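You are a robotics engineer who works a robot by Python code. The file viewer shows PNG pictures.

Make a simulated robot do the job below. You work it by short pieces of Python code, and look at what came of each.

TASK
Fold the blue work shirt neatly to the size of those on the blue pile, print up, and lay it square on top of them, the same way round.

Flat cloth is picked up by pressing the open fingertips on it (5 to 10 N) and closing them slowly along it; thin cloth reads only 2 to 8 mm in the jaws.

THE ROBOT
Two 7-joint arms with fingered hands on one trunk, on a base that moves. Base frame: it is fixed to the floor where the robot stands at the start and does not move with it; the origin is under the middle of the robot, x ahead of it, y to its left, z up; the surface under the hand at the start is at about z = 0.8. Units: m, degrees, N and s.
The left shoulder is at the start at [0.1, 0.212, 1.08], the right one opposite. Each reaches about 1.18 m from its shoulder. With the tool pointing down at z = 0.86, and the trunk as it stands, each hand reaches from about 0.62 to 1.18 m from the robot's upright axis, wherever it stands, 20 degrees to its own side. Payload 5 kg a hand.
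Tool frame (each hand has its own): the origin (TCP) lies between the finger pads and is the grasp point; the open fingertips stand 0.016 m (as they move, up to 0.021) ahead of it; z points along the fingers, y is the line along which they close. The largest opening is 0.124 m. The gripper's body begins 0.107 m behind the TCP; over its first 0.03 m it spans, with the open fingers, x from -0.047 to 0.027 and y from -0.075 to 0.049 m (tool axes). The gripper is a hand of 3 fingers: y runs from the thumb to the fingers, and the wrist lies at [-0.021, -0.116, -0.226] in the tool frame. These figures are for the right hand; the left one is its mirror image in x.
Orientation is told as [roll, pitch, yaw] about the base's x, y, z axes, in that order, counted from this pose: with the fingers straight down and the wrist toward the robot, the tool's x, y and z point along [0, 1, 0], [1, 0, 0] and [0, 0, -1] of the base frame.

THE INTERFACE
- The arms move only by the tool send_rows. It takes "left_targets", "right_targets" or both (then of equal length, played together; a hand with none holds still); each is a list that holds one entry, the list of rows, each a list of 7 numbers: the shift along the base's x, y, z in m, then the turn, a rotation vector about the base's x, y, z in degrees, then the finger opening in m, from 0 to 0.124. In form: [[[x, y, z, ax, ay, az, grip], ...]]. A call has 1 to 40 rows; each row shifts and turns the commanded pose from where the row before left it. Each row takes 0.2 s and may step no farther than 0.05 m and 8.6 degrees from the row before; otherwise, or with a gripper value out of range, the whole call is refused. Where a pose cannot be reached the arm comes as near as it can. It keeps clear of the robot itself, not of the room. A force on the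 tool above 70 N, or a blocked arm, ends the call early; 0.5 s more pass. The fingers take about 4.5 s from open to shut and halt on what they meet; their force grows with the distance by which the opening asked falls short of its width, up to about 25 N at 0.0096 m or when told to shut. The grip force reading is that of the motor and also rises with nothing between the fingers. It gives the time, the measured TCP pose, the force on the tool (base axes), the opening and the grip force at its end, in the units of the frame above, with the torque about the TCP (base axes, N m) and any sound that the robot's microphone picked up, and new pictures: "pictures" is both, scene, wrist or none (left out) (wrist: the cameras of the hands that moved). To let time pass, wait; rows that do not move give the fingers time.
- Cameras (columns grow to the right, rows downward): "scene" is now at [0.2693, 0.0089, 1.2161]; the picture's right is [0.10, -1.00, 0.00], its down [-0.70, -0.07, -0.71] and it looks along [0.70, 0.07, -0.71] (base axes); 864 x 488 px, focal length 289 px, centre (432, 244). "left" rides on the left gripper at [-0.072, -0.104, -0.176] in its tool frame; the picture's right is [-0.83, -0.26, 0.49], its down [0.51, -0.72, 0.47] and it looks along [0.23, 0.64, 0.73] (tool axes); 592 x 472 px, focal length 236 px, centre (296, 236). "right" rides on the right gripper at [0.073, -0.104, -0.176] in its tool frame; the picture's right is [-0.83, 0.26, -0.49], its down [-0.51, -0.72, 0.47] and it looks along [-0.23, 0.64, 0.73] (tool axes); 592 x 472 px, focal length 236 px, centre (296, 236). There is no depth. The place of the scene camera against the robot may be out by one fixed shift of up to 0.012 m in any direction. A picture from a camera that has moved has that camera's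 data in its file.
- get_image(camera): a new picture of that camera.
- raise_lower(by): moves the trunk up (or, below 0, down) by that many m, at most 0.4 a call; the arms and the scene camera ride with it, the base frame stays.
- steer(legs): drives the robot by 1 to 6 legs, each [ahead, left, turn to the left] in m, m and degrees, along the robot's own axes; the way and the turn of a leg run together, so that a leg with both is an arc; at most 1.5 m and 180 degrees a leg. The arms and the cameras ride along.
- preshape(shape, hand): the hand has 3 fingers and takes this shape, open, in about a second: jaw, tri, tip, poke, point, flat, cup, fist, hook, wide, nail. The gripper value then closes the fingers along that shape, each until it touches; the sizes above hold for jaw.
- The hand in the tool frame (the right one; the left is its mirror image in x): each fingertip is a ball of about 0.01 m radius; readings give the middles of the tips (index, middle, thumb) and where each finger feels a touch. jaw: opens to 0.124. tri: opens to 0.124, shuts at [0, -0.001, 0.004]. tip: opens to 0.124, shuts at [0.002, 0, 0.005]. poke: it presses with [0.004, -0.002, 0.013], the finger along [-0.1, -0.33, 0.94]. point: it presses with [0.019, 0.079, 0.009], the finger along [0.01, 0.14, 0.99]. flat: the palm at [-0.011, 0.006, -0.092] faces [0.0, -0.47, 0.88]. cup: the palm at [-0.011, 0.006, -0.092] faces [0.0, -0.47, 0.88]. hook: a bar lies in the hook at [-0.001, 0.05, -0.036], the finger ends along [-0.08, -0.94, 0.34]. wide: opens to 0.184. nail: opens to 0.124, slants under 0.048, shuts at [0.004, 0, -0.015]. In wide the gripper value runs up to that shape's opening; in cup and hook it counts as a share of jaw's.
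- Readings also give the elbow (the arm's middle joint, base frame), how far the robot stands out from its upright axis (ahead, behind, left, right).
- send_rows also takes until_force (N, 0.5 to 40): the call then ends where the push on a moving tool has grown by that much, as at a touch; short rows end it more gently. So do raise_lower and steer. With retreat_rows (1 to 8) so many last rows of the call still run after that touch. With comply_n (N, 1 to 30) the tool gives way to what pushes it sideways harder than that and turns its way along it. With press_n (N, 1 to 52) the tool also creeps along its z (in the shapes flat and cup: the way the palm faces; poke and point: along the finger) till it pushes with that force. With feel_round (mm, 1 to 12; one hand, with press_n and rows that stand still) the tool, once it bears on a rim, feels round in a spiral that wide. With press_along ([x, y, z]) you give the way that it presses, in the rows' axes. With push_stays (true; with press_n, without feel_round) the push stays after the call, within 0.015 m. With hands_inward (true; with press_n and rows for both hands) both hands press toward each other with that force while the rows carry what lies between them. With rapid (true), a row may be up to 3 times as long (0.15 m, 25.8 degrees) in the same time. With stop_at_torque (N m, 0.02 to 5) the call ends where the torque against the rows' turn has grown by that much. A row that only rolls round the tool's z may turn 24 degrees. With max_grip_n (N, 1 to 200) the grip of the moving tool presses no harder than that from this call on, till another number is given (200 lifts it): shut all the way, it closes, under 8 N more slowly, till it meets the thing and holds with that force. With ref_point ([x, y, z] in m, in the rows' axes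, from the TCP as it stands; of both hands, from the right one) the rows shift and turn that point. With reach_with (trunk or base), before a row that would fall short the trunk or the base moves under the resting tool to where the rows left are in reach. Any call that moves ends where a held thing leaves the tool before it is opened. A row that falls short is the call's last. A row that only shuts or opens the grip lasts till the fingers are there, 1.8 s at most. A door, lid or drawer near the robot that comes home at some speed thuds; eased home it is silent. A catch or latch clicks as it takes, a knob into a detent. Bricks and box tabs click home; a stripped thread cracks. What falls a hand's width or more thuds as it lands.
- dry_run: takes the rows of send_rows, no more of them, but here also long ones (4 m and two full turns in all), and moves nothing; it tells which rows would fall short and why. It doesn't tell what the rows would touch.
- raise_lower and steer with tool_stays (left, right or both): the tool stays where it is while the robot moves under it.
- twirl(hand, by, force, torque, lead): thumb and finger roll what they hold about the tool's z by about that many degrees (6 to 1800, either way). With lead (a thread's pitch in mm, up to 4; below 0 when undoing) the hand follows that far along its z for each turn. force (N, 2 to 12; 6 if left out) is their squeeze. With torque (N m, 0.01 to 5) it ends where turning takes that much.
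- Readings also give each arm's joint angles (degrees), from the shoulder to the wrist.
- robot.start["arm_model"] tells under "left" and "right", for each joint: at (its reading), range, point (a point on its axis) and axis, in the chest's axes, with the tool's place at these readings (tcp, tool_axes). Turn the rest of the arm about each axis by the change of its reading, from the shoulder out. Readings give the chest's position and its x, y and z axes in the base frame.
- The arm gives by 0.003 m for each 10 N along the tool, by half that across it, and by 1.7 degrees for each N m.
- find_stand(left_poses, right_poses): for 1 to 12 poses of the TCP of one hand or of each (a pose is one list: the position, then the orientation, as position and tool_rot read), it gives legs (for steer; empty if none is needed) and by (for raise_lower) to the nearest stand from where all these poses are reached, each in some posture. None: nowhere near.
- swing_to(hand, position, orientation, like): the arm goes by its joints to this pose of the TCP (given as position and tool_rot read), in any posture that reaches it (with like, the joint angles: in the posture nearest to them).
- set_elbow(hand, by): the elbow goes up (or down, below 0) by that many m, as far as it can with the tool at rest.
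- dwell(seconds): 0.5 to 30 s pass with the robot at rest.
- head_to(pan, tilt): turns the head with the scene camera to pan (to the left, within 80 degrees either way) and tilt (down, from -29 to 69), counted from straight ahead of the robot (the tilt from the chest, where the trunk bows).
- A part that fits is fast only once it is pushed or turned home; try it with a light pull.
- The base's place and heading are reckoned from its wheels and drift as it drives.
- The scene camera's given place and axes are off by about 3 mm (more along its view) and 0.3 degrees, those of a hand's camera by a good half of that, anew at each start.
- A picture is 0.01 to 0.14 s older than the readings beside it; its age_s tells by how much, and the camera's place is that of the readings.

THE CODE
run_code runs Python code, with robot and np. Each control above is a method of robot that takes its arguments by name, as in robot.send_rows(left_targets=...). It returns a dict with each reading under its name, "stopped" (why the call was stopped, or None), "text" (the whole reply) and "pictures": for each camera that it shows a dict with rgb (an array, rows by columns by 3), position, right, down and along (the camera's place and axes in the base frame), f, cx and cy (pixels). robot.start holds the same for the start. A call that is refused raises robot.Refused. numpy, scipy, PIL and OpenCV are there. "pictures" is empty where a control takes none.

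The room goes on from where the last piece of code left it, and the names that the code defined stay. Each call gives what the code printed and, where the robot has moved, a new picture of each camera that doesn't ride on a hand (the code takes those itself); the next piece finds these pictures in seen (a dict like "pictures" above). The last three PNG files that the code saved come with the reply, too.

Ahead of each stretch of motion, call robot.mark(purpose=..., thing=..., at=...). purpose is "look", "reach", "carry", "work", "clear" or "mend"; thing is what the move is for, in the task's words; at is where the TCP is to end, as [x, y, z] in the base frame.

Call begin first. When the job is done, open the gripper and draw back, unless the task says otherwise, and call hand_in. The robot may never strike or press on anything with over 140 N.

Request:
begin()

```text
The code runs in /workdir/runs/start0.
time_s: 0.0
left_position: [0.5768, 0.2992, 1.1108]
left_tool_rot: [0.2, 0.3, 0.4]
left_ft_force: [0.0, 0.0, 0.0]
left_ft_torque: [0.0, 0.0, 0.0]
left_opening: 0.1237
left_finger_force: 0.0
left_shape: jaw
left_fingertips: [[-0.0092, 0.0711, 0.0038], [0.0158, 0.0719, 0.0049], [-0.0004, -0.0715, 0.0017]]
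left_joint angles: [136.6, 72.4, -61.5, 129.8, 85.6, -97.6, 55.3]
left_elbow: [0.2689, 0.658, 1.1271]
right_position: [0.7088, -0.3128, 1.0884]
right_tool_rot: [0.0, 0.1, 0.1]
right_ft_force: [0.0, 0.0, 0.0]
right_ft_torque: [0.0, 0.0, 0.0]
right_opening: 0.1237
right_finger_force: 0.0
right_shape: jaw
right_fingertips: [[0.0091, 0.0711, 0.0044], [-0.0156, 0.0714, 0.0047], [0.0002, -0.0716, 0.0024]]
right_joint angles: [120.8, 61.9, -51.5, 114.5, -107.2, 97.1, -135.1]
right_elbow: [0.352, -0.6201, 1.0769]
trunk travel left (down, up): [-0.268, 0.295]
robot x, y, heading: [-0.0036, -0.0037, 0.2]
stands out: [0.8, 0.3, 0.74, 0.71]
chest position: [0.0843, -0.0, 1.0917]
chest axes: [[0.8041, 0.0, -0.5946], [0.0, 1.0, 0.0], [0.5946, 0.0, 0.8041]]
head pan, tilt: [5.7, 44.9]
at 0 s; pictures: scene
```

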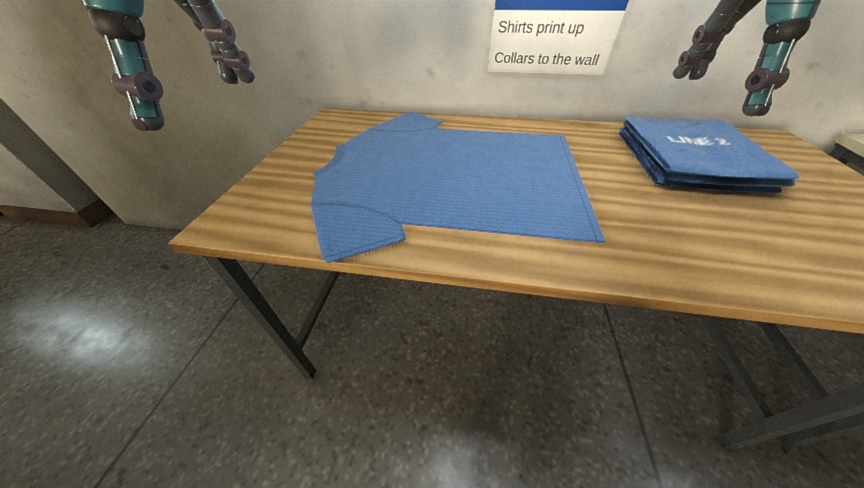

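```python
import numpy as np, cv2, json
from PIL import Image
print(robot.start.keys())
print(robot.start['text'])
print(robot.start['arm_model'])
P={}
for c in ['scene','left','right']:
    r=robot.get_image(camera=c)
    p=r['pictures'][c]; P[c]=p
    print(c,{k:v for k,v in p.items() if k!='rgb'})
    im=Image.fromarray(p['rgb']); im.resize((im.width*2,im.height*2),Image.LANCZOS).save(f'{c}.png')
```

```text
dict_keys(['stopped', 'text', 'time_s', 'left_position', 'left_tool_rot', 'left_ft_force', 'left_ft_torque', 'left_opening', 'left_finger_force', 'left_shape', 'left_fingertips', 'left_joint angles', 'left_elbow', 'right_position', 'right_tool_rot', 'right_ft_force', 'right_ft_torque', 'right_opening', 'right_finger_force', 'right_shape', 'right_fingertips', 'right_joint angles', 'right_elbow', 'trunk travel left (down, up)', 'robot x, y, heading', 'stands out', 'chest position', 'chest axes', 'head pan, tilt', 'pictures', 'arm_model'])
time_s: 0.0
left_position: [0.5768, 0.2992, 1.1108]
left_tool_rot: [0.2, 0.3, 0.4]
left_ft_force: [0.0, 0.0, 0.0]
left_ft_torque: [0.0, 0.0, 0.0]
left_opening: 0.1237
left_finger_force: 0.0
left_shape: jaw
left_fingertips: [[-0.0092, 0.0711, 0.0038], [0.0158, 0.0719, 0.0049], [-0.0004, -0.0715, 0.0017]]
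left_joint angles: [136.6, 72.4, -61.5, 129.8, 85.6, -97.6, 55.3]
left_elbow: [0.2689, 0.658, 1.1271]
right_position: [0.7088, -0.3128, 1.0884]
right_tool_rot: [0.0, 0.1, 0.1]
right_ft_force: [0.0, 0.0, 0.0]
right_ft_torque: [0.0, 0.0, 0.0]
right_opening: 0.1237
right_finger_force: 0.0
right_shape: jaw
right_fingertips: [[0.0091, 0.0711, 0.0044], [-0.0156, 0.0714, 0.0047], [0.0002, -0.0716, 0.0024]]
right_joint angles: [120.8, 61.9, -51.5, 114.5, -107.2, 97.1, -135.1]
right_elbow: [0.352, -0.6201, 1.0769]
trunk travel left (down, up): [-0.268, 0.295]
robot x, y, heading: [-0.0036, -0.0037, 0.2]
stands out: [0.8, 0.3, 0.74, 0.71]
chest position: [0.0843, -0.0, 1.0917]
chest axes: [[0.8041, 0.0, -0.5946], [0.0, 1.0, 0.0], [0.5946, 0.0, 0.8041]]
head pan, tilt: [5.7, 44.9]
{'left': {'at': [136.56, 72.42, -61.54, 129.8, 85.65, -97.55, 55.34], 'range': [[-66.0, 170.0], [-23.0, 147.0], [-147.0, 147.0], [2.0, 144.0], [-164.0, 164.0], [-115.0, 115.0], [-172.0, 172.0]], 'point': [[0.02, 0.1279, 0.0], [0.02, 0.2117, 0.0], [0.0498, 0.3485, 0.0315], [0.1276, 0.6582, 0.1385], [0.1449, 0.5634, 0.2479], [0.1581, 0.3188, 0.4217], [0.2107, 0.3192, 0.4058]], 'axis': [[0.0, -1.0, 0.0], [-0.7261, 0.0, 0.6876], [-0.2077, -0.9533, -0.2193], [0.9507, -0.144, -0.2747], [-0.0439, 0.8143, -0.5788], [-0.2339, -0.5716, -0.7864], [-0.9571, -0.007, 0.2898]], 'slides': [False, False, False, False, False, False, False], 'tcp': [0.3847, 0.2991, 0.308], 'tool_axes': [[-0.0078, 1.0, -0.0014], [0.8074, 0.0071, 0.59], [0.59, 0.0034, -0.8074]]}, 'right': {'at': [120.82, 61.89, -51.52, 114.45, -107.23, 97.06, -135.15], 'range': [[-66.0, 170.0], [-23.0, 147.0], [-147.0, 147.0], [2.0, 144.0], [-164.0, 164.0], [-115.0, 115.0], [-172.0, 172.0]], 'point': [[0.02, -0.128, 0.0], [0.02, -0.2117, 0.0], [0.0781, -0.3383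, 0.0346], [0.2234, -0.6205, 0.1474], [0.2523, -0.5448, 0.2686], [0.277, -0.3343, 0.4813], [0.3297, -0.3343, 0.4657]], 'axis': [[0.0, -1.0, 0.0], [0.5123, 0.0, -0.8588], [0.4046, -0.8821, 0.2414], [-0.8724, -0.2932, 0.3911], [0.0822, 0.7009, 0.7085], [-0.2019, 0.7079, -0.6768], [0.9585, 0.0006, -0.2852]], 'slides': [False, False, False, False, False, False, False], 'tcp': [0.5041, -0.3129, 0.3686], 'tool_axes': [[-0.001, 1.0, -0.0012], [0.8046, 0.0015, 0.5938], [0.5938, -0.0004, -0.8046]]}}
scene {'position': array([0.2693, 0.0089, 1.2161]), 'right': array([ 0.0987, -0.9951,  0.    ]), 'down': array([-0.7023, -0.0697, -0.7084]), 'along': array([ 0.705 ,  0.0699, -0.7058]), 'f': 288.9, 'cx': 432.0, 'cy': 244.0, 'age_s': 0.066}
left {'position': array([0.4742, 0.2264, 1.2867]), 'right': array([-0.2591, -0.8303, -0.4935]), 'down': array([-0.7271,  0.504 , -0.4661]), 'along': array([ 0.6357,  0.238 , -0.7342]), 'f': 236.2, 'cx': 296.0, 'cy': 236.0, 'age_s': 0.063}
right {'position': array([ 0.605 , -0.2396,  1.2646]), 'right': array([ 0.2625, -0.8295,  0.493 ]), 'down': array([-0.7213, -0.5081, -0.4707]), 'along': array([ 0.6409, -0.2319, -0.7317]), 'f': 236.2, 'cx': 296.0, 'cy': 236.0, 'age_s': 0.094}
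at 0 s; pictures: scene.png, left.png, right.png
```

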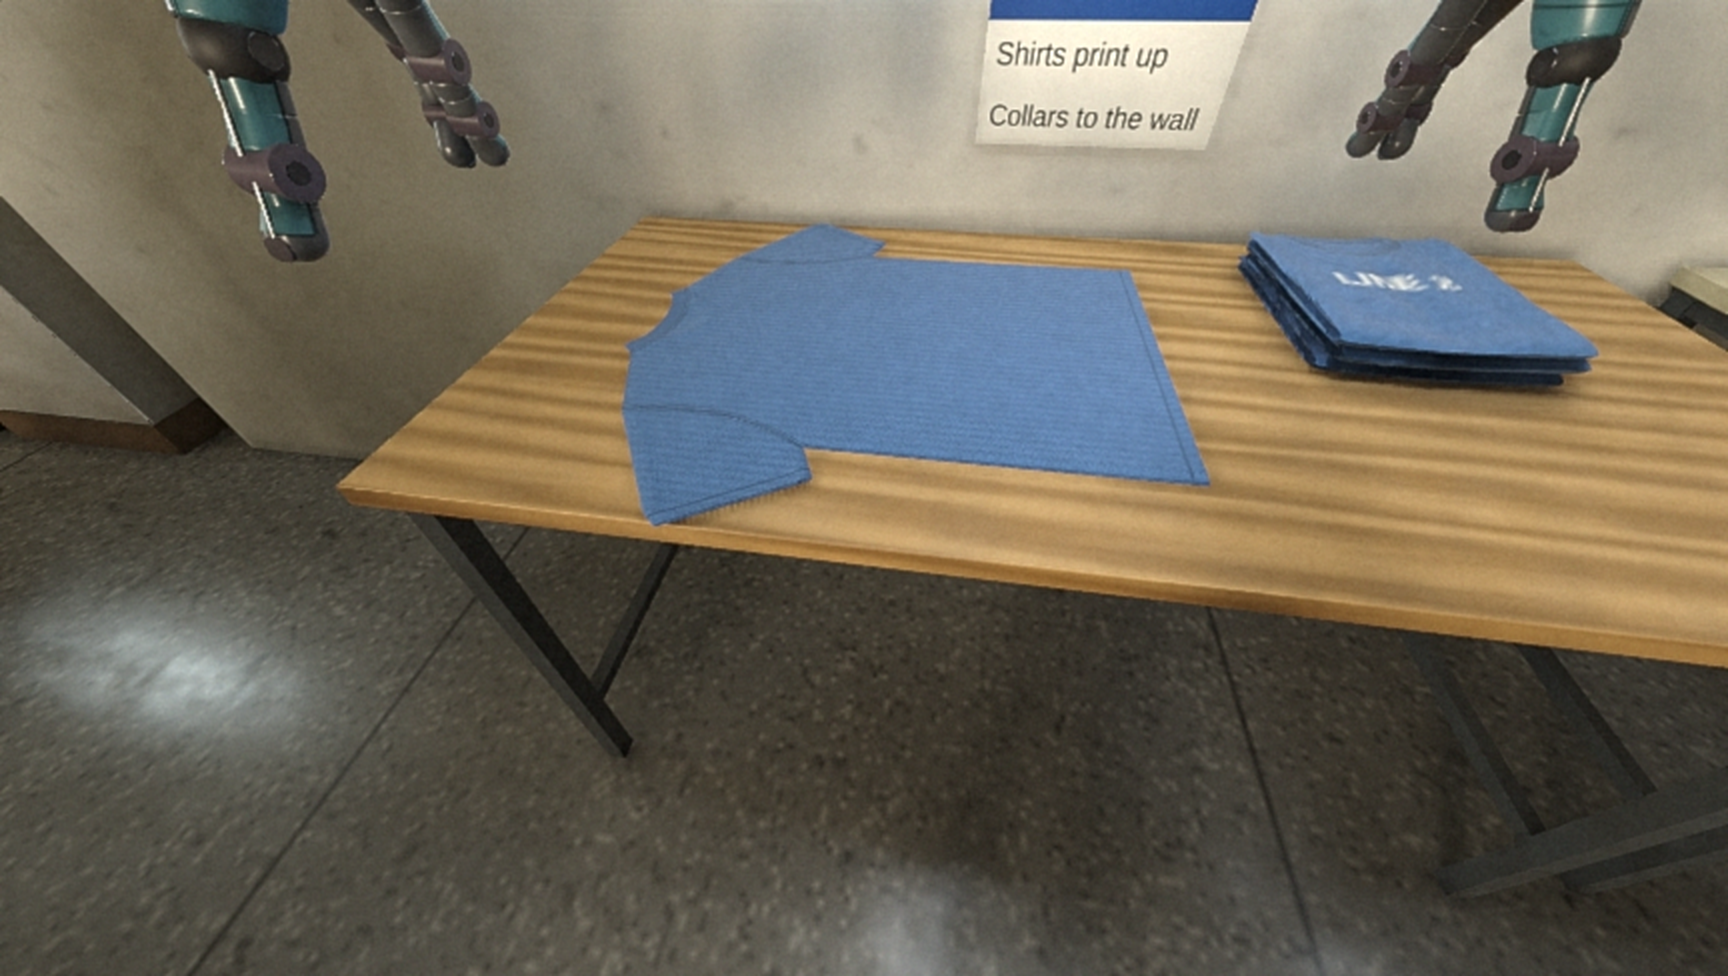

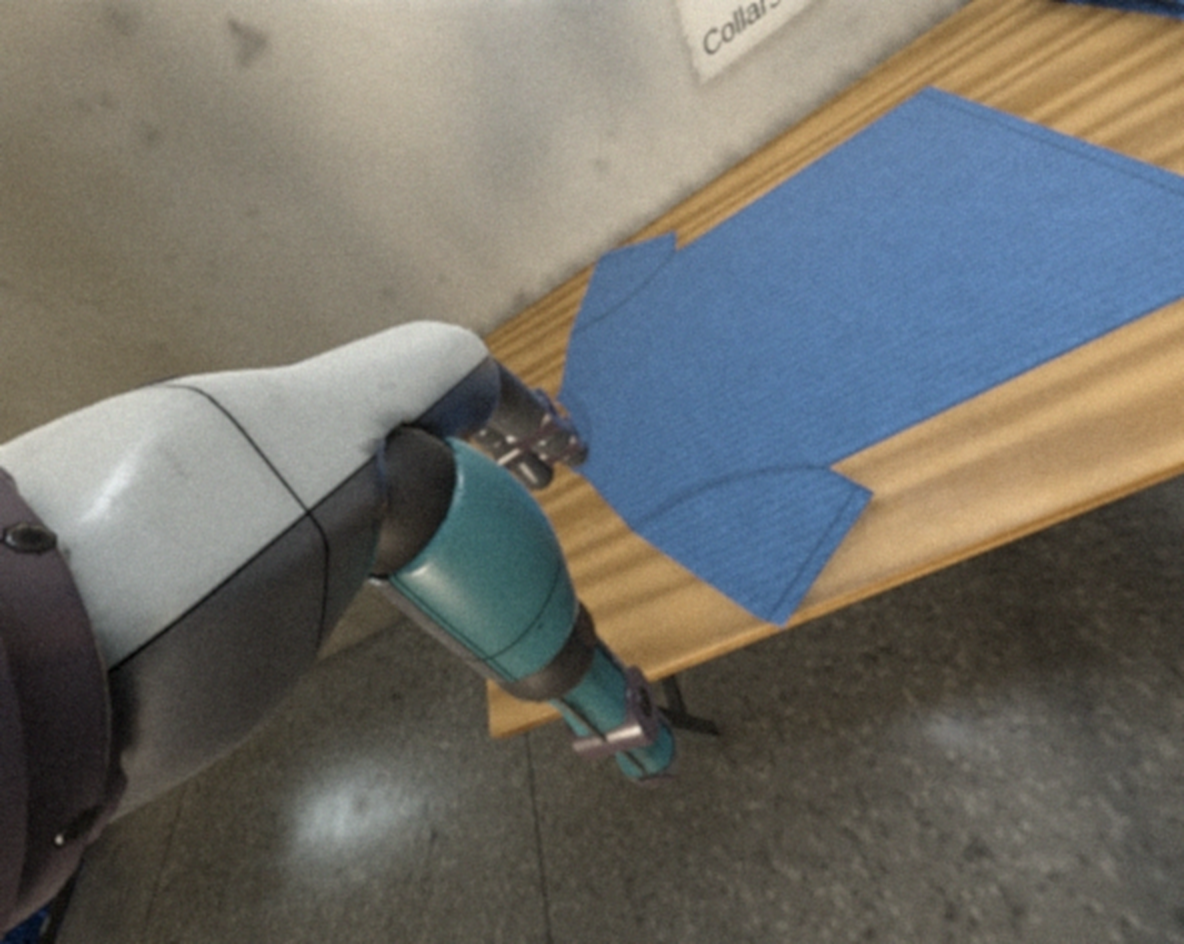

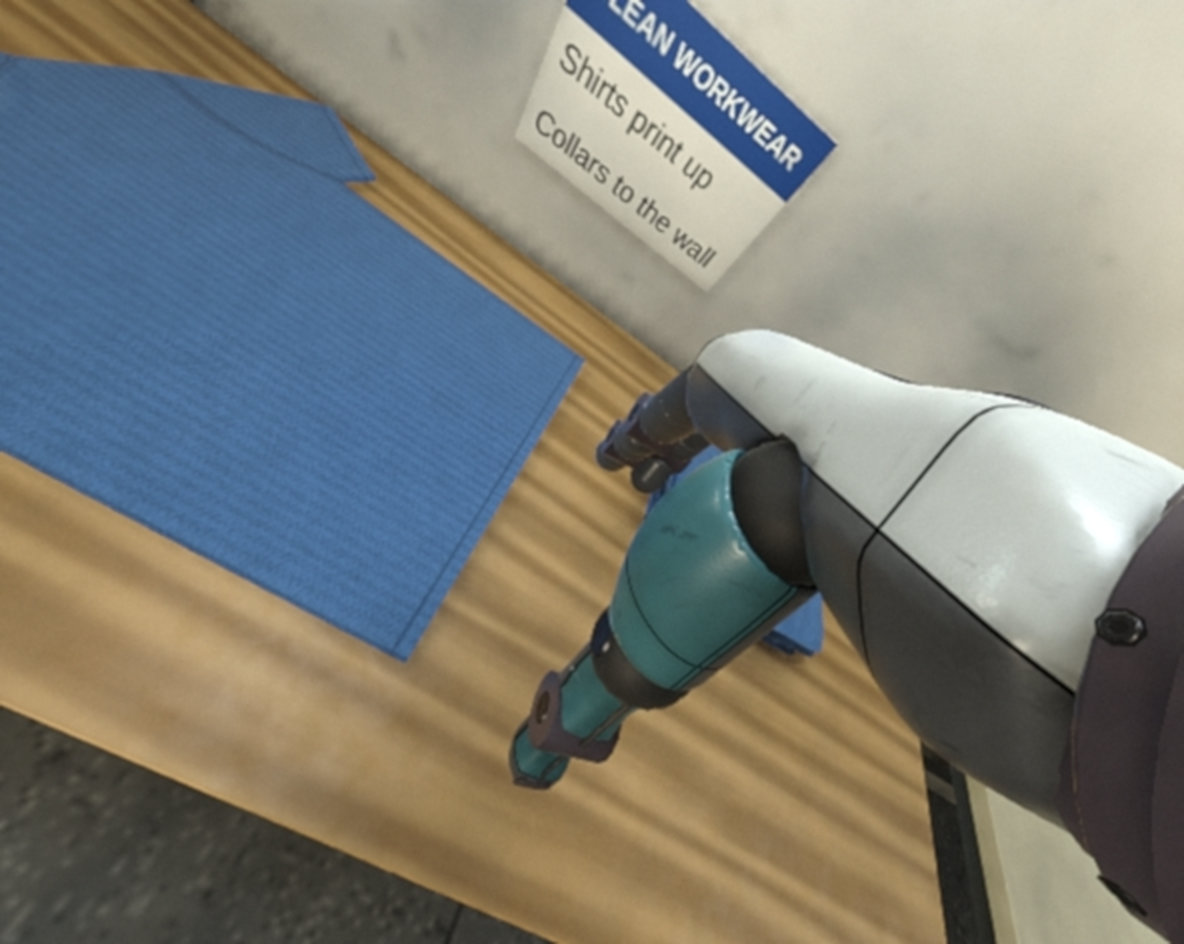

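```python
def ray(p,u,v):
    d=p['along']+p['right']*(u-p['cx'])/p['f']+p['down']*(v-p['cy'])/p['f']
    return np.array(p['position']),d/np.linalg.norm(d)
def onz(p,u,v,z):
    o,d=ray(p,u,v); return o+d*(z-o[2])/d[2]
def tri(obs):
    A=np.zeros((3,3));b=np.zeros(3)
    rs=[ray(*o) for o in obs]
    for o,d in rs:
        M=np.eye(3)-np.outer(d,d);A+=M;b+=M@o
    X=np.linalg.solve(A,b)
    return X,[round(float(np.linalg.norm(np.cross(X-o,d))),4) for o,d in rs]
def proj(p,X):
    X=np.asarray(X,float)-p['position']
    z=X@p['along']
    return p['cx']+p['f']*(X@p['right'])/z, p['cy']+p['f']*(X@p['down'])/z
def topdown(p,z,xr=(0.45,1.45),yr=(-1.1,0.8),s=800,grid=True,name=None,step=0.1):
    H=int((xr[1]-xr[0])*s);W=int((yr[1]-yr[0])*s)
    xs=xr[1]-(np.arange(H)+.5)/s; ys=yr[1]-(np.arange(W)+.5)/s
    X=np.stack([np.repeat(xs[:,None],W,1),np.repeat(ys[None],H,0),np.full((H,W),z)],-1)
    u,v=proj(p,X)
    bad=((X-p['position'])@p['along'])<=0
    u[bad]=-10
    im=cv2.remap(np.ascontiguousarray(p['rgb']),(u-.5).astype(np.float32),(v-.5).astype(np.float32),cv2.INTER_CUBIC)
    if grid:
        ov=im.copy()
        for x in np.arange(np.ceil(xr[0]/step)*step,xr[1],step):
            r=int((xr[1]-x)*s); cv2.line(ov,(0,r),(W,r),(255,255,255),1); cv2.putText(im,f'{x:.2f}',(2,r-2),0,0.45,(255,255,0),1);cv2.putText(ov,f'{x:.2f}',(2,r-2),0,0.45,(255,255,0),1)
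        for y in np.arange(np.ceil(yr[0]/step)*step,yr[1],step):
            c=int((yr[1]-y)*s); cv2.line(ov,(c,0),(c,H),(255,255,255),1); cv2.putText(im,f'{y:.2f}',(c+2,12),0,0.45,(255,255,0),1);cv2.putText(ov,f'{y:.2f}',(c+2,12),0,0.45,(255,255,0),1)
        im=cv2.addWeighted(im,.7,ov,.3,0)
    if name: Image.fromarray(im).save(name)
    return im
S,L,R=P['scene'],P['left'],P['right']
h=lambda p,u,v:(p,u/2,v/2)
print('hem near',tri([h(S,1210,485),h(R,407,661)]))
print('hem far',tri([h(S,1130,271),h(R,584,361),h(L,929,86)]))
print('near sleeve tip',tri([h(S,653,525),h(L,781,626)]))
print('near sleeve low',tri([h(S,811,479),h(L,873,492)]))
print('far sleeve low',tri([h(S,886,243),h(L,676,232),h(R,376,180)]))
print('far sleeve tip',tri([h(S,826,224),h(L,600,257),h(R,326,104)]))
print('table corner',tri([h(S,337,488),h(L,490,735)]))
topdown(S,0.8,name='top.png')
im=Image.fromarray(S['rgb']).crop((600,100,820,210)); im.resize((220*7,110*7),Image.BICUBIC).save('pile.png')
```

```text
hem near (array([ 0.70313277, -0.28539179,  0.82070661]), [0.0023, 0.0023])
hem far (array([ 1.19997551, -0.31399651,  0.80318078]), [0.0132, 0.0032, 0.0104])
near sleeve tip (array([0.6125677 , 0.25308472, 0.79637398]), [0.0069, 0.0069])
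near sleeve low (array([0.69022781, 0.11115682, 0.7960561 ]), [0.0066, 0.0066])
far sleeve low (array([1.27817123, 0.07991589, 0.8024446 ]), [0.0114, 0.0096, 0.0019])
far sleeve tip (array([1.36210457, 0.20745439, 0.80263982]), [0.0192, 0.0147, 0.0054])
table corner (array([0.64131168, 0.61423251, 0.78494892]), [0.0079, 0.0079])
at 0 s; pictures: top.png, pile.png
```

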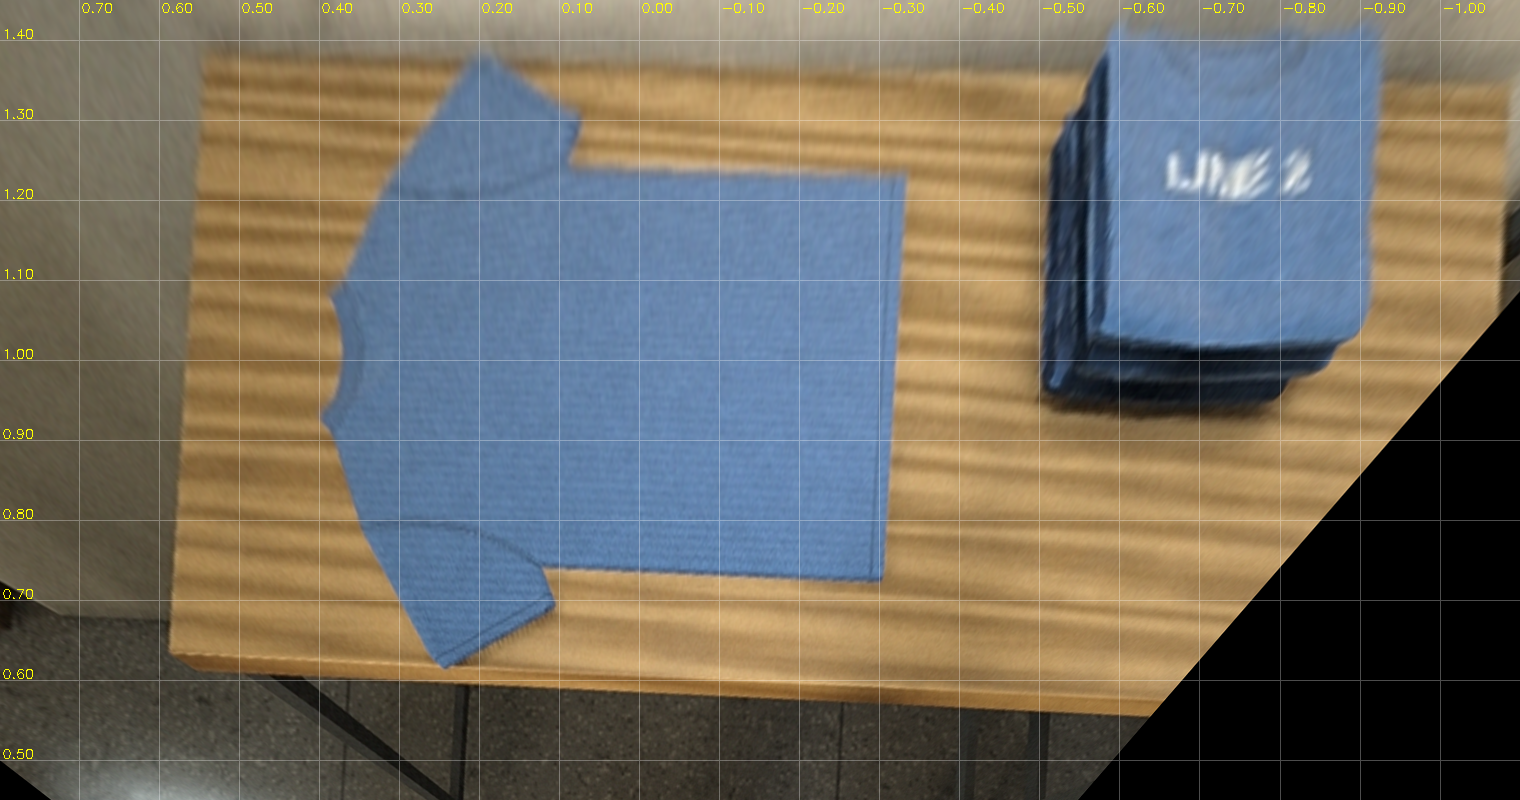

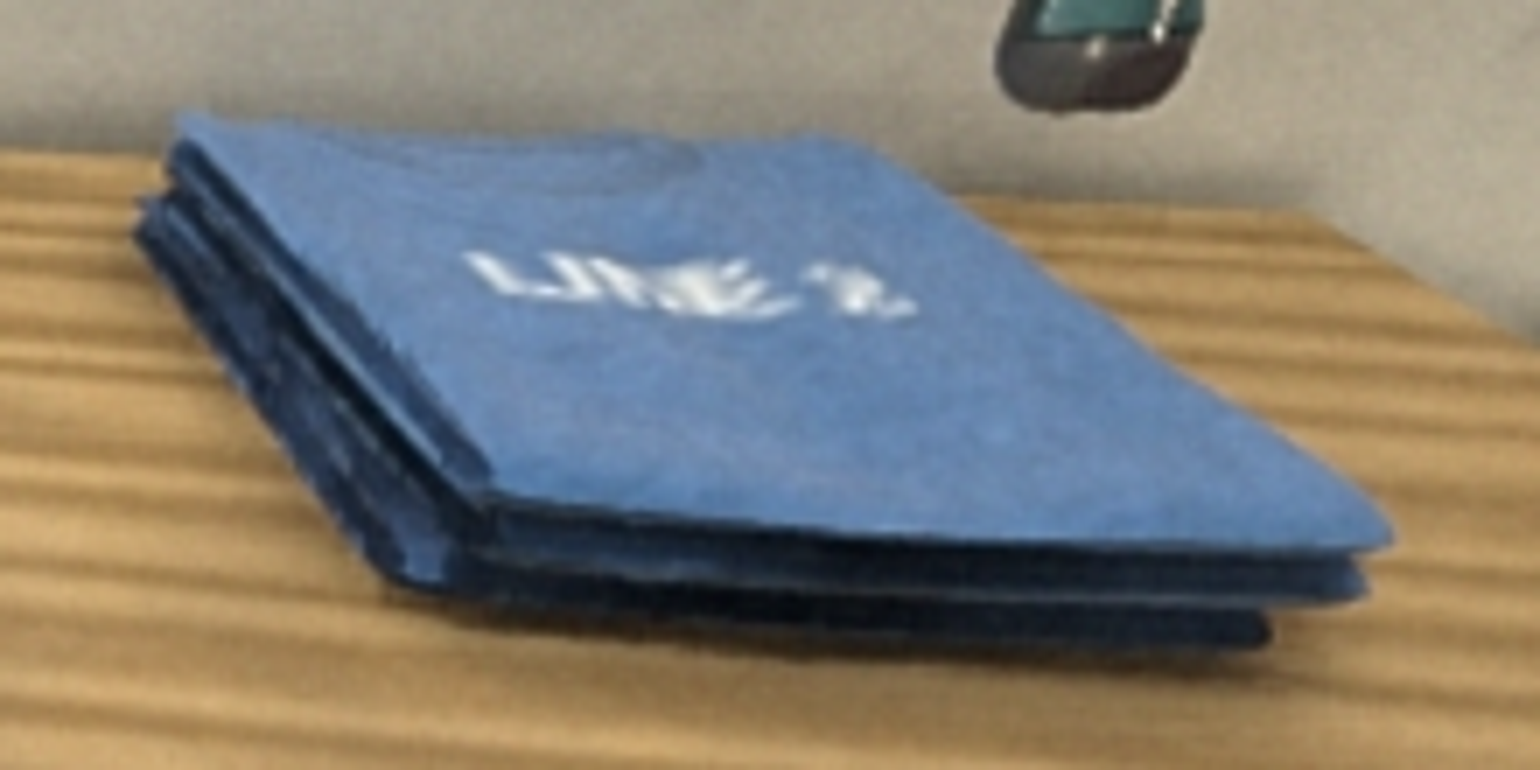

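```python
def avgpic(c,n=6):
    ps=[robot.get_image(camera=c)['pictures'][c] for _ in range(n)]
    p=dict(ps[-1]); p['rgb']=np.mean([q['rgb'].astype(float) for q in ps],0).round().astype(np.uint8)
    return p
S=avgpic('scene');L=avgpic('left');R=avgpic('right')
S0,L0,R0=S,L,R
print('sign bl',tri([h(S,976,143),h(R,516,134),h(L,701,83)]), tri([h(R,516,134),h(L,701,83)]))
print('sign br',tri([h(S,1206,150),h(R,709,291)]))
print('LR hem far',tri([h(R,584,361),h(L,929,86)]))
print('LR far sleeve low',tri([h(L,676,232),h(R,376,180)]))
print('LR far sleeve tip',tri([h(L,600,257),h(R,326,104)]))
a=topdown(L,0.8,xr=(0.5,1.45),yr=(-0.6,0.65),s=1000,name='tl.png')
b=topdown(R,0.8,xr=(0.5,1.45),yr=(-0.9,0.5),s=1000,name='tr.png')
c=topdown(S,0.8,xr=(0.5,1.45),yr=(-0.6,0.65),s=1000,name='ts.png')
```

```text
sign bl (array([ 1.36905767, -0.06056049,  0.93892585]), [0.0102, 0.0027, 0.0085]) (array([ 1.37609294, -0.05611359,  0.93338973]), [0.0029, 0.0029])
sign br (array([ 1.3026356 , -0.4119842 ,  0.95970086]), [0.0, 0.0])
LR hem far (array([ 1.21175512, -0.31389148,  0.78974445]), [0.0008, 0.0008])
LR far sleeve low (array([1.28715326, 0.08625827, 0.79256736]), [0.0016, 0.0016])
LR far sleeve tip (array([1.37514827, 0.22150707, 0.79273538]), [0.0024, 0.0024])
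at 0 s; pictures: tl.png, tr.png, ts.png
```

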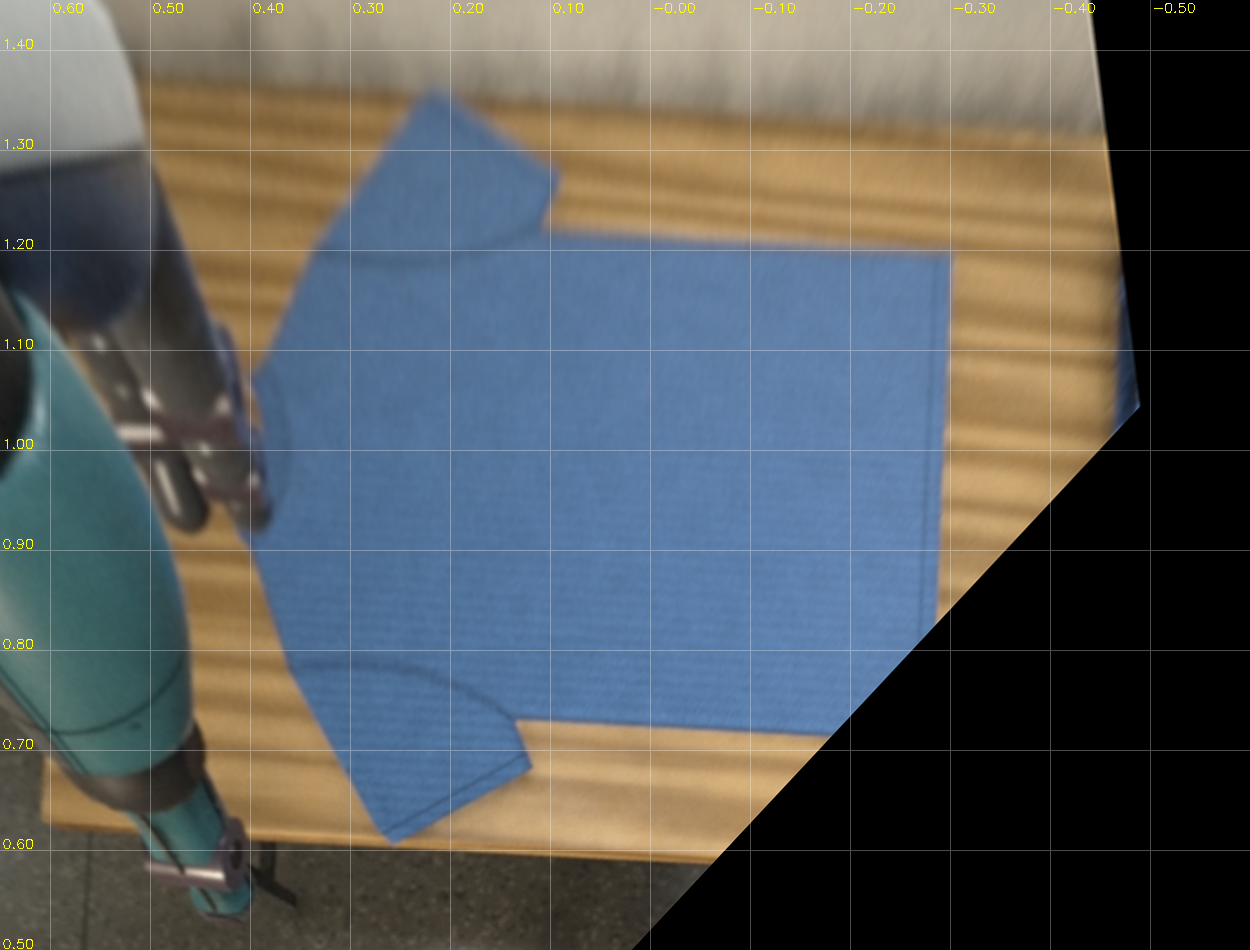

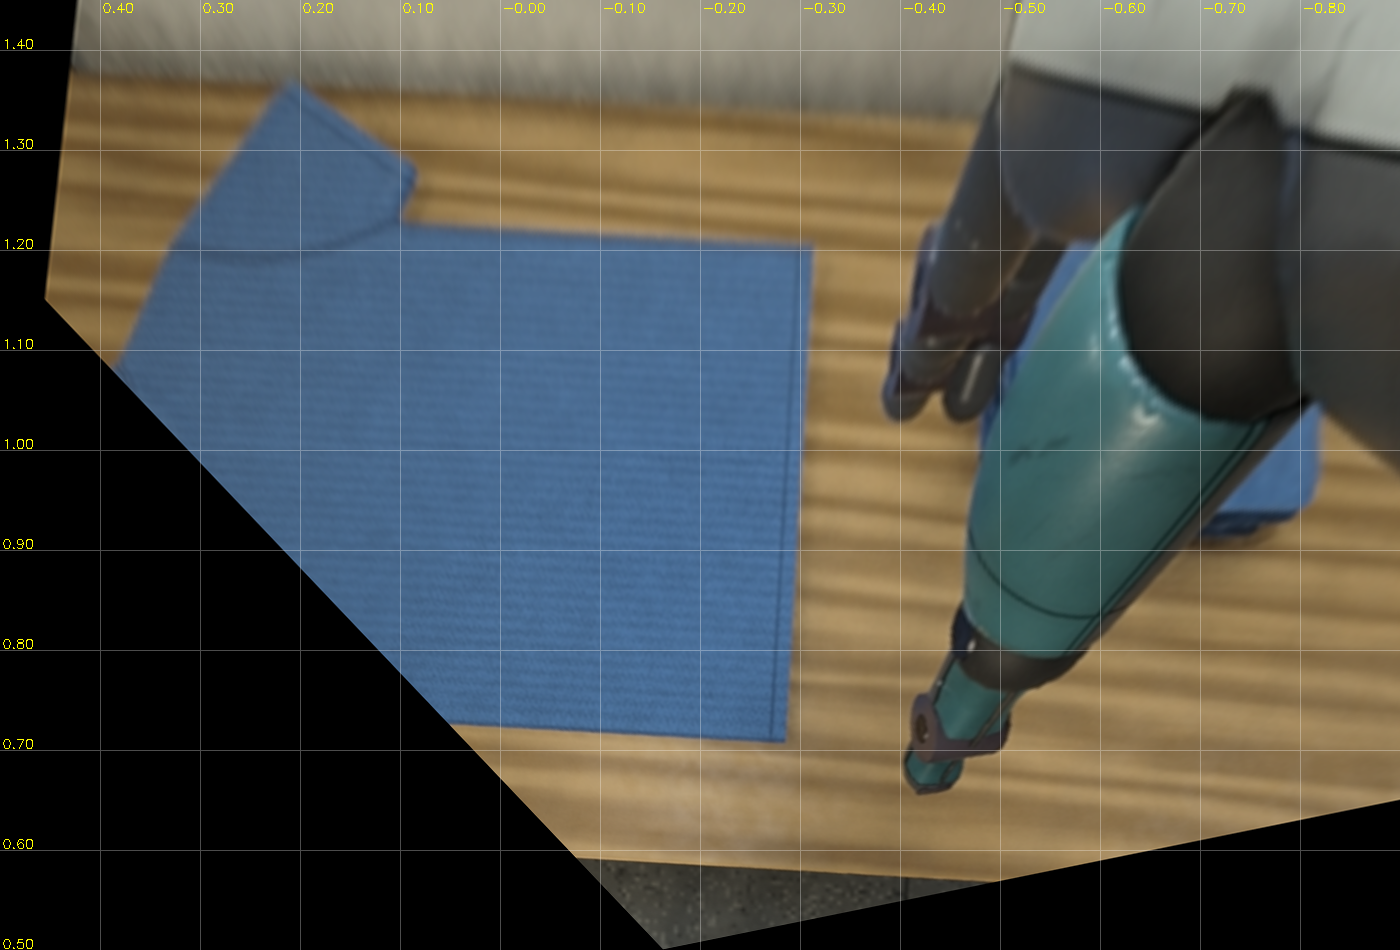

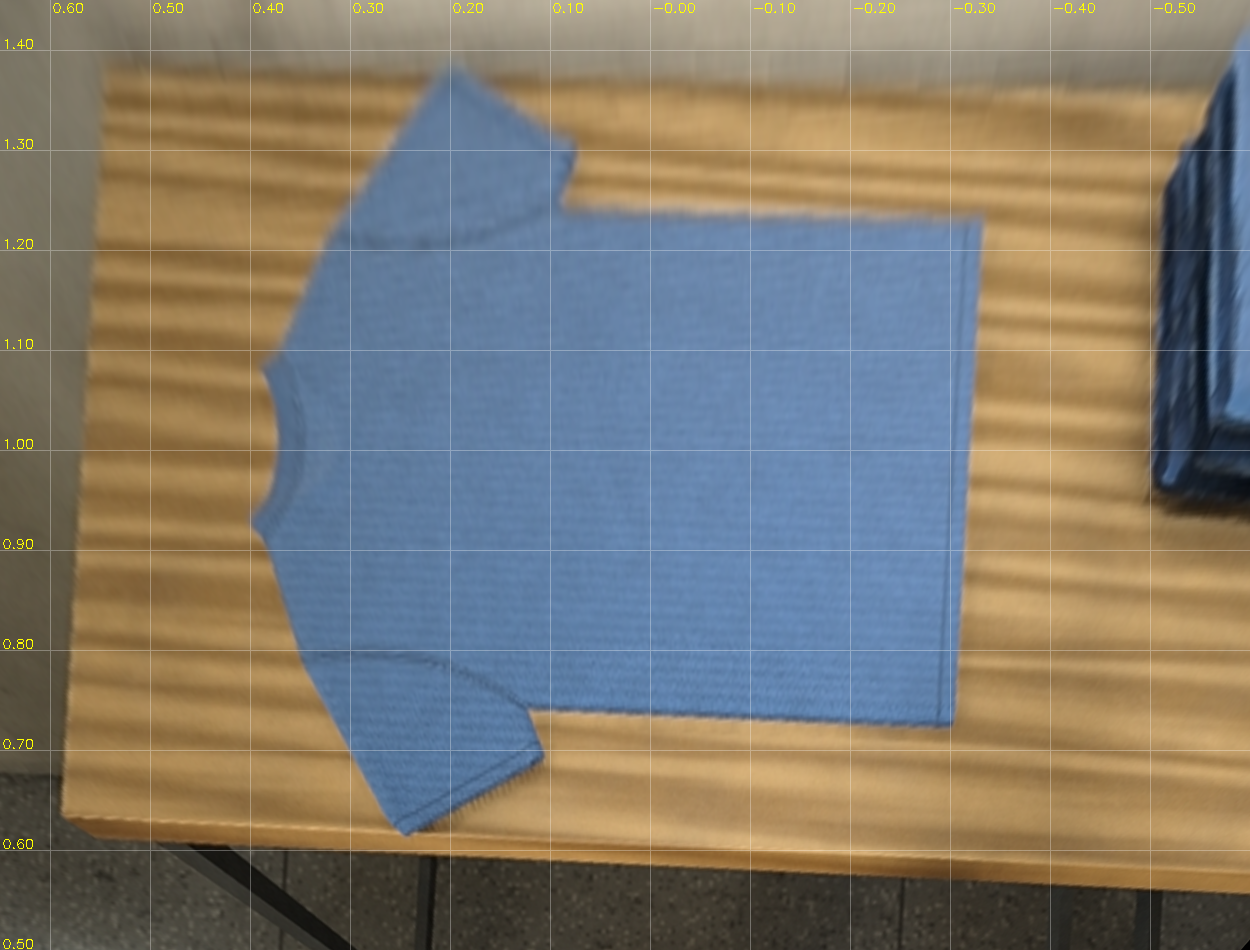

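```python
from scipy.optimize import least_squares
from scipy.spatial.transform import Rotation as Rot
def td(p,px,py,x1,y1,z=0.8,s=1000):
    return proj(p,[x1-py/s,y1-px/s,z])
obs={
 'hemN':{'S':(953,726),'R':(786,742)},
 'hemF':{'S':(984,218),'R':(814,244),'L':(955,253)},
 'pitN':{'S':(528,709),'L':(515,718)},
 'slN_low':{'S':(544,758),'L':(532,767)},
 'slN_tip':{'S':(405,836),'L':(393,844)},
 'shN':{'S':(301,657),'L':(288,665)},
 'pitF':{'S':(561,206),'R':(401,221),'L':(541,230)},
 'slF_low':{'S':(577,146),'R':(418,171),'L':(561,175)},
 'slF_tip':{'S':(453,62),'R':(291,78),'L':(435,84)},
 'shF':{'S':(330,235),'R':(174,241),'L':(316,245)},
 'nkF':{'S':(261,367),'L':(250,378)},
 'nkN':{'S':(250,522)},
 'tcorner':{'S':(61,817),'L':(40,822)},
}
cams={'S':(S0,0.65),'L':(L0,0.65),'R':(R0,0.5)}
O=[(n,c,np.array(td(cams[c][0],*v,1.45,cams[c][1]))) for n,d in obs.items() for c,v in d.items()]
names=list(obs)
def adj(p,x):
    q=dict(p); Rm=Rot.from_rotvec(x[3:6]).as_matrix()
    q['position']=p['position']+x[:3]
    for k in('right','down','along'): q[k]=Rm@p[k]
    return q
def res(x):
    cs={c:adj(cams[c][0],x[6*i:6*i+6]) for i,c in enumerate('SLR')}
    z=x[18]; pts=x[19:].reshape(-1,2); r=[]
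    for n,c,uv in O:
        X=[*pts[names.index(n)],z-(0.003 if n=='tcorner' else 0)]
        r+=list((np.array(proj(cs[c],X))-uv)/0.6)
    r+=list(x[0:3]/0.008)+list(x[3:6]/np.radians(.25))
    for i in(6,12): r+=list(x[i:i+3]/0.003)+list(x[i+3:i+6]/np.radians(.25))
    r.append((z-0.8)/0.01)
    return np.array(r)
x0=np.r_[np.zeros(18),0.8,np.array([[1.45-obs[n]['S'][1]/1000,0.65-obs[n]['S'][0]/1000] for n in names]).ravel()]
f=least_squares(res,x0); x=f.x
np.set_printoptions(precision=4,suppress=True,linewidth=160)
print(f.cost,x[:18].reshape(3,6),x[18])
PT={n:x[19:].reshape(-1,2)[i] for i,n in enumerate(names)}
for n in names: print(n,PT[n])
xS=x[:6].copy(); xL=x[6:12].copy(); xR=x[12:18].copy()
print('width hem',np.linalg.norm(PT['hemN']-PT['hemF']),'pit',np.linalg.norm(PT['pitN']-PT['pitF']))
Sa=adj(S0,xS)
for zz in (0.85,):
    topdown(Sa,zz,xr=(0.8,1.4),yr=(-0.95,-0.35),s=1500,name='pt.png',step=0.05)
topdown(Sa,0.8,xr=(0.8,1.4),yr=(-0.95,-0.35),s=1500,name='pb.png',step=0.05)
```

```text
12.700020313894715 [[-0.0032  0.0058 -0.0027  0.0109  0.0024  0.0014]
 [-0.0002 -0.0007 -0.0005 -0.0038 -0.0044 -0.0032]
 [ 0.0006 -0.0001  0.0007  0.0019  0.0003  0.0018]] 0.8017213566261802
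hemN [ 0.7088 -0.2849]
hemF [ 1.2032 -0.3132]
pitN [0.7328 0.1319]
slN_low [0.6838 0.1154]
slN_tip [0.6074 0.2541]
shN [0.7862 0.3583]
pitF [1.2272 0.1009]
slF_low [1.2795 0.0836]
slF_tip [1.3704 0.2093]
shF [1.208  0.3284]
nkF [1.0738 0.3969]
nkN [0.9206 0.4096]
tcorner [0.6315 0.6061]
width hem 0.49517690643770773 pit 0.4953592112705245
at 0 s; pictures: pt.png, pb.png
```

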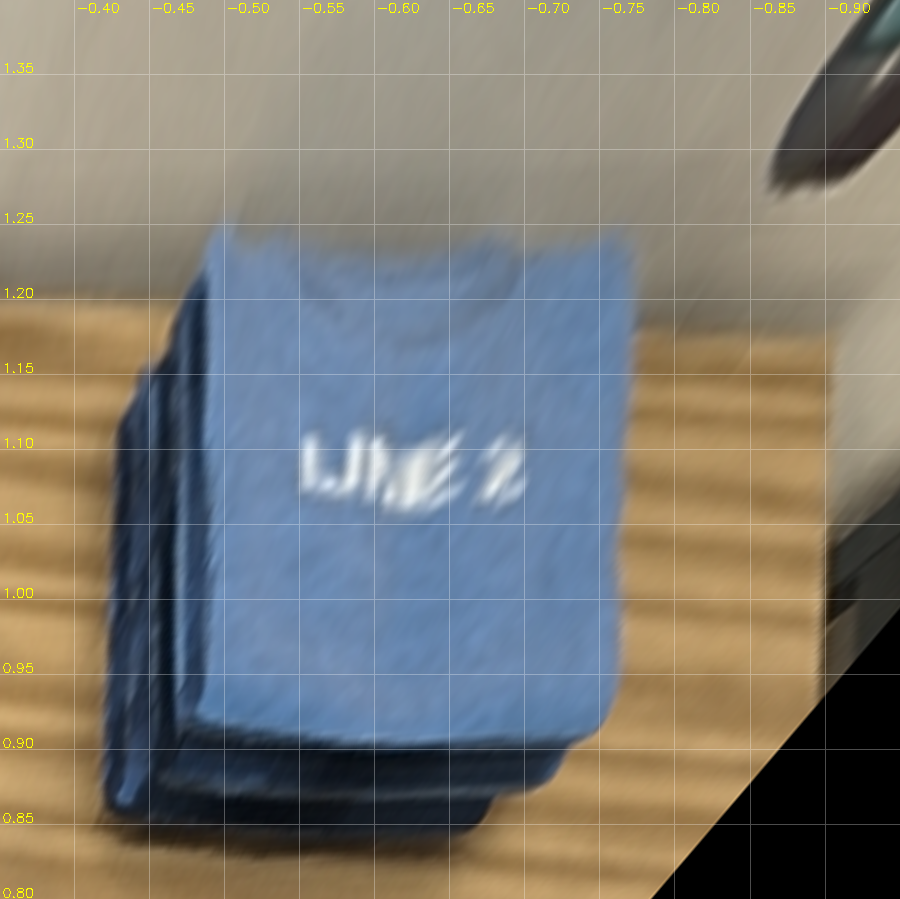

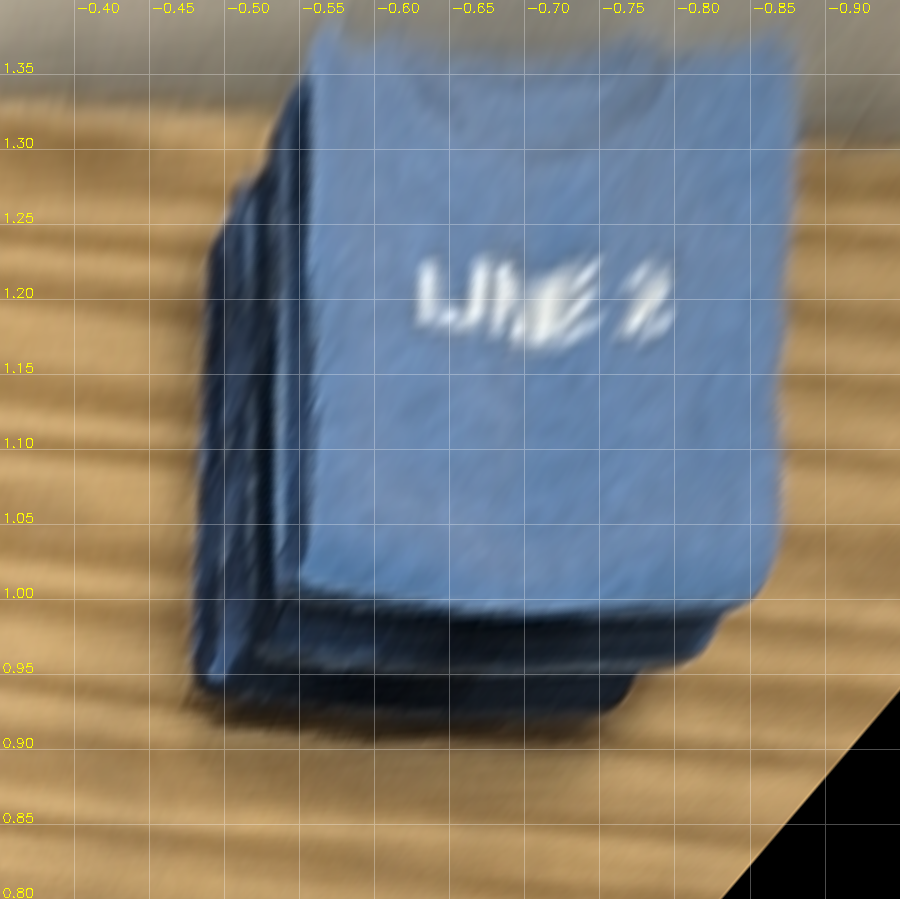

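```python
R0m=np.array([[0,1,0],[1,0,0],[0,0,-1.]]).T
def rpy(r,p,y): return Rot.from_euler('xyz',[r,p,y],degrees=True)   # relative to reference pose
def to_rpy(Rr): return Rr.as_euler('xyz',degrees=True)
last=dict(robot.start)
def cur(hd): return np.array(last[hd+'_position'],float), rpy(*last[hd+'_tool_rot'])
def rows_from(hd,poses,start=None):
    p,Rr=start if start is not None else cur(hd); out=[]
    for q,Rq,g in poses:
        q=np.array(q,float)
        out.append([*map(float,q-p),*map(float,(Rq*Rr.inv()).as_rotvec(degrees=True)),float(g)])
        p,Rr=q,Rq
    return out
def slerp(A,B,t): return Rot.from_rotvec((B*A.inv()).as_rotvec()*t)*A
Hc=(PT['hemN']+PT['hemF'])/2
U=(PT['nkN']+PT['nkF'])/2-Hc; print(np.linalg.norm(U)); U/=np.linalg.norm(U); V=np.array([U[1],-U[0]])
YAW=np.degrees(np.arctan2(V[1],V[0])); print(Hc,U,V,YAW)
def W(u,v,z): return np.array([*(Hc+u*U+v*V),z])
def UV(p): d=np.array(p[:2])-Hc; return np.array([d@U,d@V])
for n in names: print(n,UV(PT[n]))
U3=np.array([*U,0]);V3=np.array([*V,0])
def tiltU(a): return Rot.from_rotvec(U3*np.radians(a))
def dry(Lp=None,Rp=None):
    kw={}
    if Lp: kw['left_targets']=[rows_from('left',Lp)]
    if Rp: kw['right_targets']=[rows_from('right',Rp)]
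    try: r=robot.dry_run(**kw); return r['text']
    except robot.Refused as e: return 'REF '+str(e)
for dx in (0,0.1,0.2):
    o=np.array([dx,0,0])
    Lp=[(W(.52,-.33,.82)-o,rpy(0,0,-15),.04),(W(.52,-.145,.96)-o,tiltU(20)*rpy(0,0,-3),0),(W(.52,.03,.83)-o,tiltU(40)*rpy(0,0,5),0)]
    Rp=[(W(.04,-.23,.82)-o,rpy(0,0,87),.04),(W(.05,-.145,.89)-o,tiltU(25)*rpy(0,0,87),0),(W(.05,-.06,.83)-o,tiltU(50)*rpy(0,0,87),0)]
    print('near',dx,dry(Lp,Rp))
for dx in (0.1,0.15,0.2,0.25):
    o=np.array([dx,0,0])
    Lp=[(W(.52,.33,.82)-o,rpy(0,0,5),.04),(W(.52,.145,.96)-o,tiltU(-20)*rpy(0,0,-3),0),(W(.52,-.03,.83)-o,tiltU(-35)*rpy(0,0,-10),0)]
    Rp=[(W(.04,.23,.82)-o,rpy(0,0,87),.04),(W(.05,.145,.89)-o,tiltU(-25)*rpy(0,0,87),0),(W(.05,.06,.83)-o,tiltU(-45)*rpy(0,0,87),0)]
    print('far',dx,dry(Lp,Rp))
```

```text
0.7035234100844531
[ 0.956  -0.2991] [0.0585 0.9983] [ 0.9983 -0.0585] -3.3532706234633856
hemN [-0.0003 -0.2476]
hemF [0.0003 0.2476]
pitN [ 0.4171 -0.2481]
slN_low [ 0.3979 -0.296 ]
slN_tip [ 0.5318 -0.3804]
shN [ 0.6463 -0.208 ]
pitF [0.4152 0.2473]
slF_low [0.4009 0.3006]
slF_tip [0.5317 0.3839]
shF [0.6412 0.2149]
nkF [0.7017 0.0769]
nkN [ 0.7053 -0.0769]
tcorner [ 0.8847 -0.3769]
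near 0 left hand would fall short: row 3 (row 3: the arm is stretched; short by 0.041 m and 4.0 degrees; no clear posture reaches the last pose from here; it does with the base 0.1 m ahead and 0.0 to the left and the trunk moved by -0.15; it does with the tool turned by [2.0, -30.0, -3.0] degrees about the base axes; with reach_with the robot looks for a place from which the rows are in reach)
right hand would fall short: row 1, 2, 3 (row 1: joint 7 at its end (1 is at the shoulder); short by 0.159 m and 49.0 degrees; no clear posture reaches the last pose from here; it does with the base 0.1 m ahead and 0.0 to the left and the trunk moved by -0.15; with reach_with the robot looks for a place from which the rows are in reach)
left fingertips at the last pose, as now bent (base frame): [[1.069, 0.217, 0.781], [1.067, 0.242, 0.782], [0.96, 0.211, 0.874]]
right fingertips at the last pose, as now bent (base frame): [[0.894, -0.174, 0.835], [0.91, -0.174, 0.815], [0.894, -0.318, 0.828]]
near 0.1 right hand would fall short: row 1, 2, 3 (row 1: joint 7 at its end (1 is at the shoulder); short by 0.156 m and 48.0 degrees; another posture of the arm reaches the last pose; with reach_with the robot looks for a place from which the rows are in reach)
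left fingertips at the last pose, as now bent (base frame): [[0.969, 0.217, 0.781], [0.967, 0.242, 0.782], [0.86, 0.211, 0.874]]
right fingertips at the last pose, as now bent (base frame): [[0.794, -0.174, 0.835], [0.81, -0.174, 0.815], [0.794, -0.318, 0.828]]
near 0.2 left hand would fall short: row 1, 2 (row 1: joint 4 at its end (1 is at the shoulder); short by 0.185 m and 8.0 degrees; another posture of the arm reaches the last pose; with reach_with the robot looks for a place from which the rows are in reach)
right hand would fall short: row 1, 2, 3 (row 1: joint 7 at its end (1 is at the shoulder); short by 0.17 m and 46.0 degrees; another posture of the arm reaches the last pose; with reach_with the robot looks for a place from which the rows are in reach)
left fingertips at the last pose, as now bent (base frame): [[0.869, 0.217, 0.781], [0.867, 0.242, 0.782], [0.76, 0.211, 0.874]]
right fingertips at the last pose, as now bent (base frame): [[0.694, -0.174, 0.835], [0.71, -0.174, 0.815], [0.694, -0.318, 0.828]]
far 0.1 left hand would fall short: row 1, 2 (row 1: the arm is stretched; short by 0.084 m and 0.0 degrees; another posture of the arm reaches the last pose; with reach_with the robot looks for a place from which the rows are in reach)
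right hand would fall short: row 1, 2, 3 (row 1: joint 7 at its end (1 is at the shoulder); short by 0.31 m and 58.0 degrees; another posture of the arm reaches the last pose; with reach_with the robot looks for a place from which the rows are in reach)
left fingertips at the last pose, as now bent (base frame): [[0.915, 0.201, 0.866], [0.92, 0.225, 0.868], [0.8, 0.233, 0.787]]
right fingertips at the last pose, as now bent (base frame): [[0.919, -0.182, 0.821], [0.937, -0.182, 0.838], [0.916, -0.325, 0.829]]
far 0.15 left hand would fall short: row 1 (row 1: the arm is stretched; short by 0.03 m and 0.0 degrees; another posture of the arm reaches the last pose; with reach_with the robot looks for a place from which the rows are in reach)
right hand would fall short: row 1, 2, 3 (row 1: joint 7 at its end (1 is at the shoulder); short by 0.275 m and 57.0 degrees; another posture of the arm reaches the last pose; with reach_with the robot looks for a place from which the rows are in reach)
left fingertips at the last pose, as now bent (base frame): [[0.865, 0.201, 0.866], [0.87, 0.225, 0.868], [0.75, 0.233, 0.787]]
right fingertips at the last pose, as now bent (base frame): [[0.869, -0.182, 0.821], [0.887, -0.182, 0.838], [0.866, -0.325, 0.829]]
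far 0.2 right hand would fall short: row 1, 2, 3 (row 1: joint 7 at its end (1 is at the shoulder); short by 0.25 m and 55.0 degrees; another posture of the arm reaches the last pose; with reach_with the robot looks for a place from which the rows are in reach)
left fingertips at the last pose, as now bent (base frame): [[0.815, 0.201, 0.866], [0.82, 0.225, 0.868], [0.7, 0.233, 0.787]]
right fingertips at the last pose, as now bent (base frame): [[0.819, -0.182, 0.821], [0.837, -0.182, 0.838], [0.816, -0.325, 0.829]]
far 0.25 right hand would fall short: row 1, 2, 3 (row 1: joint 7 at its end (1 is at the shoulder); short by 0.226 m and 56.0 degrees; another posture of the arm reaches the last pose; with reach_with the robot looks for a place from which the rows are in reach)
left fingertips at the last pose, as now bent (base frame): [[0.765, 0.201, 0.866], [0.77, 0.225, 0.868], [0.65, 0.233, 0.787]]
right fingertips at the last pose, as now bent (base frame): [[0.769, -0.182, 0.821], [0.787, -0.182, 0.838], [0.766, -0.325, 0.829]]
at 0 s; pictures: scene
```

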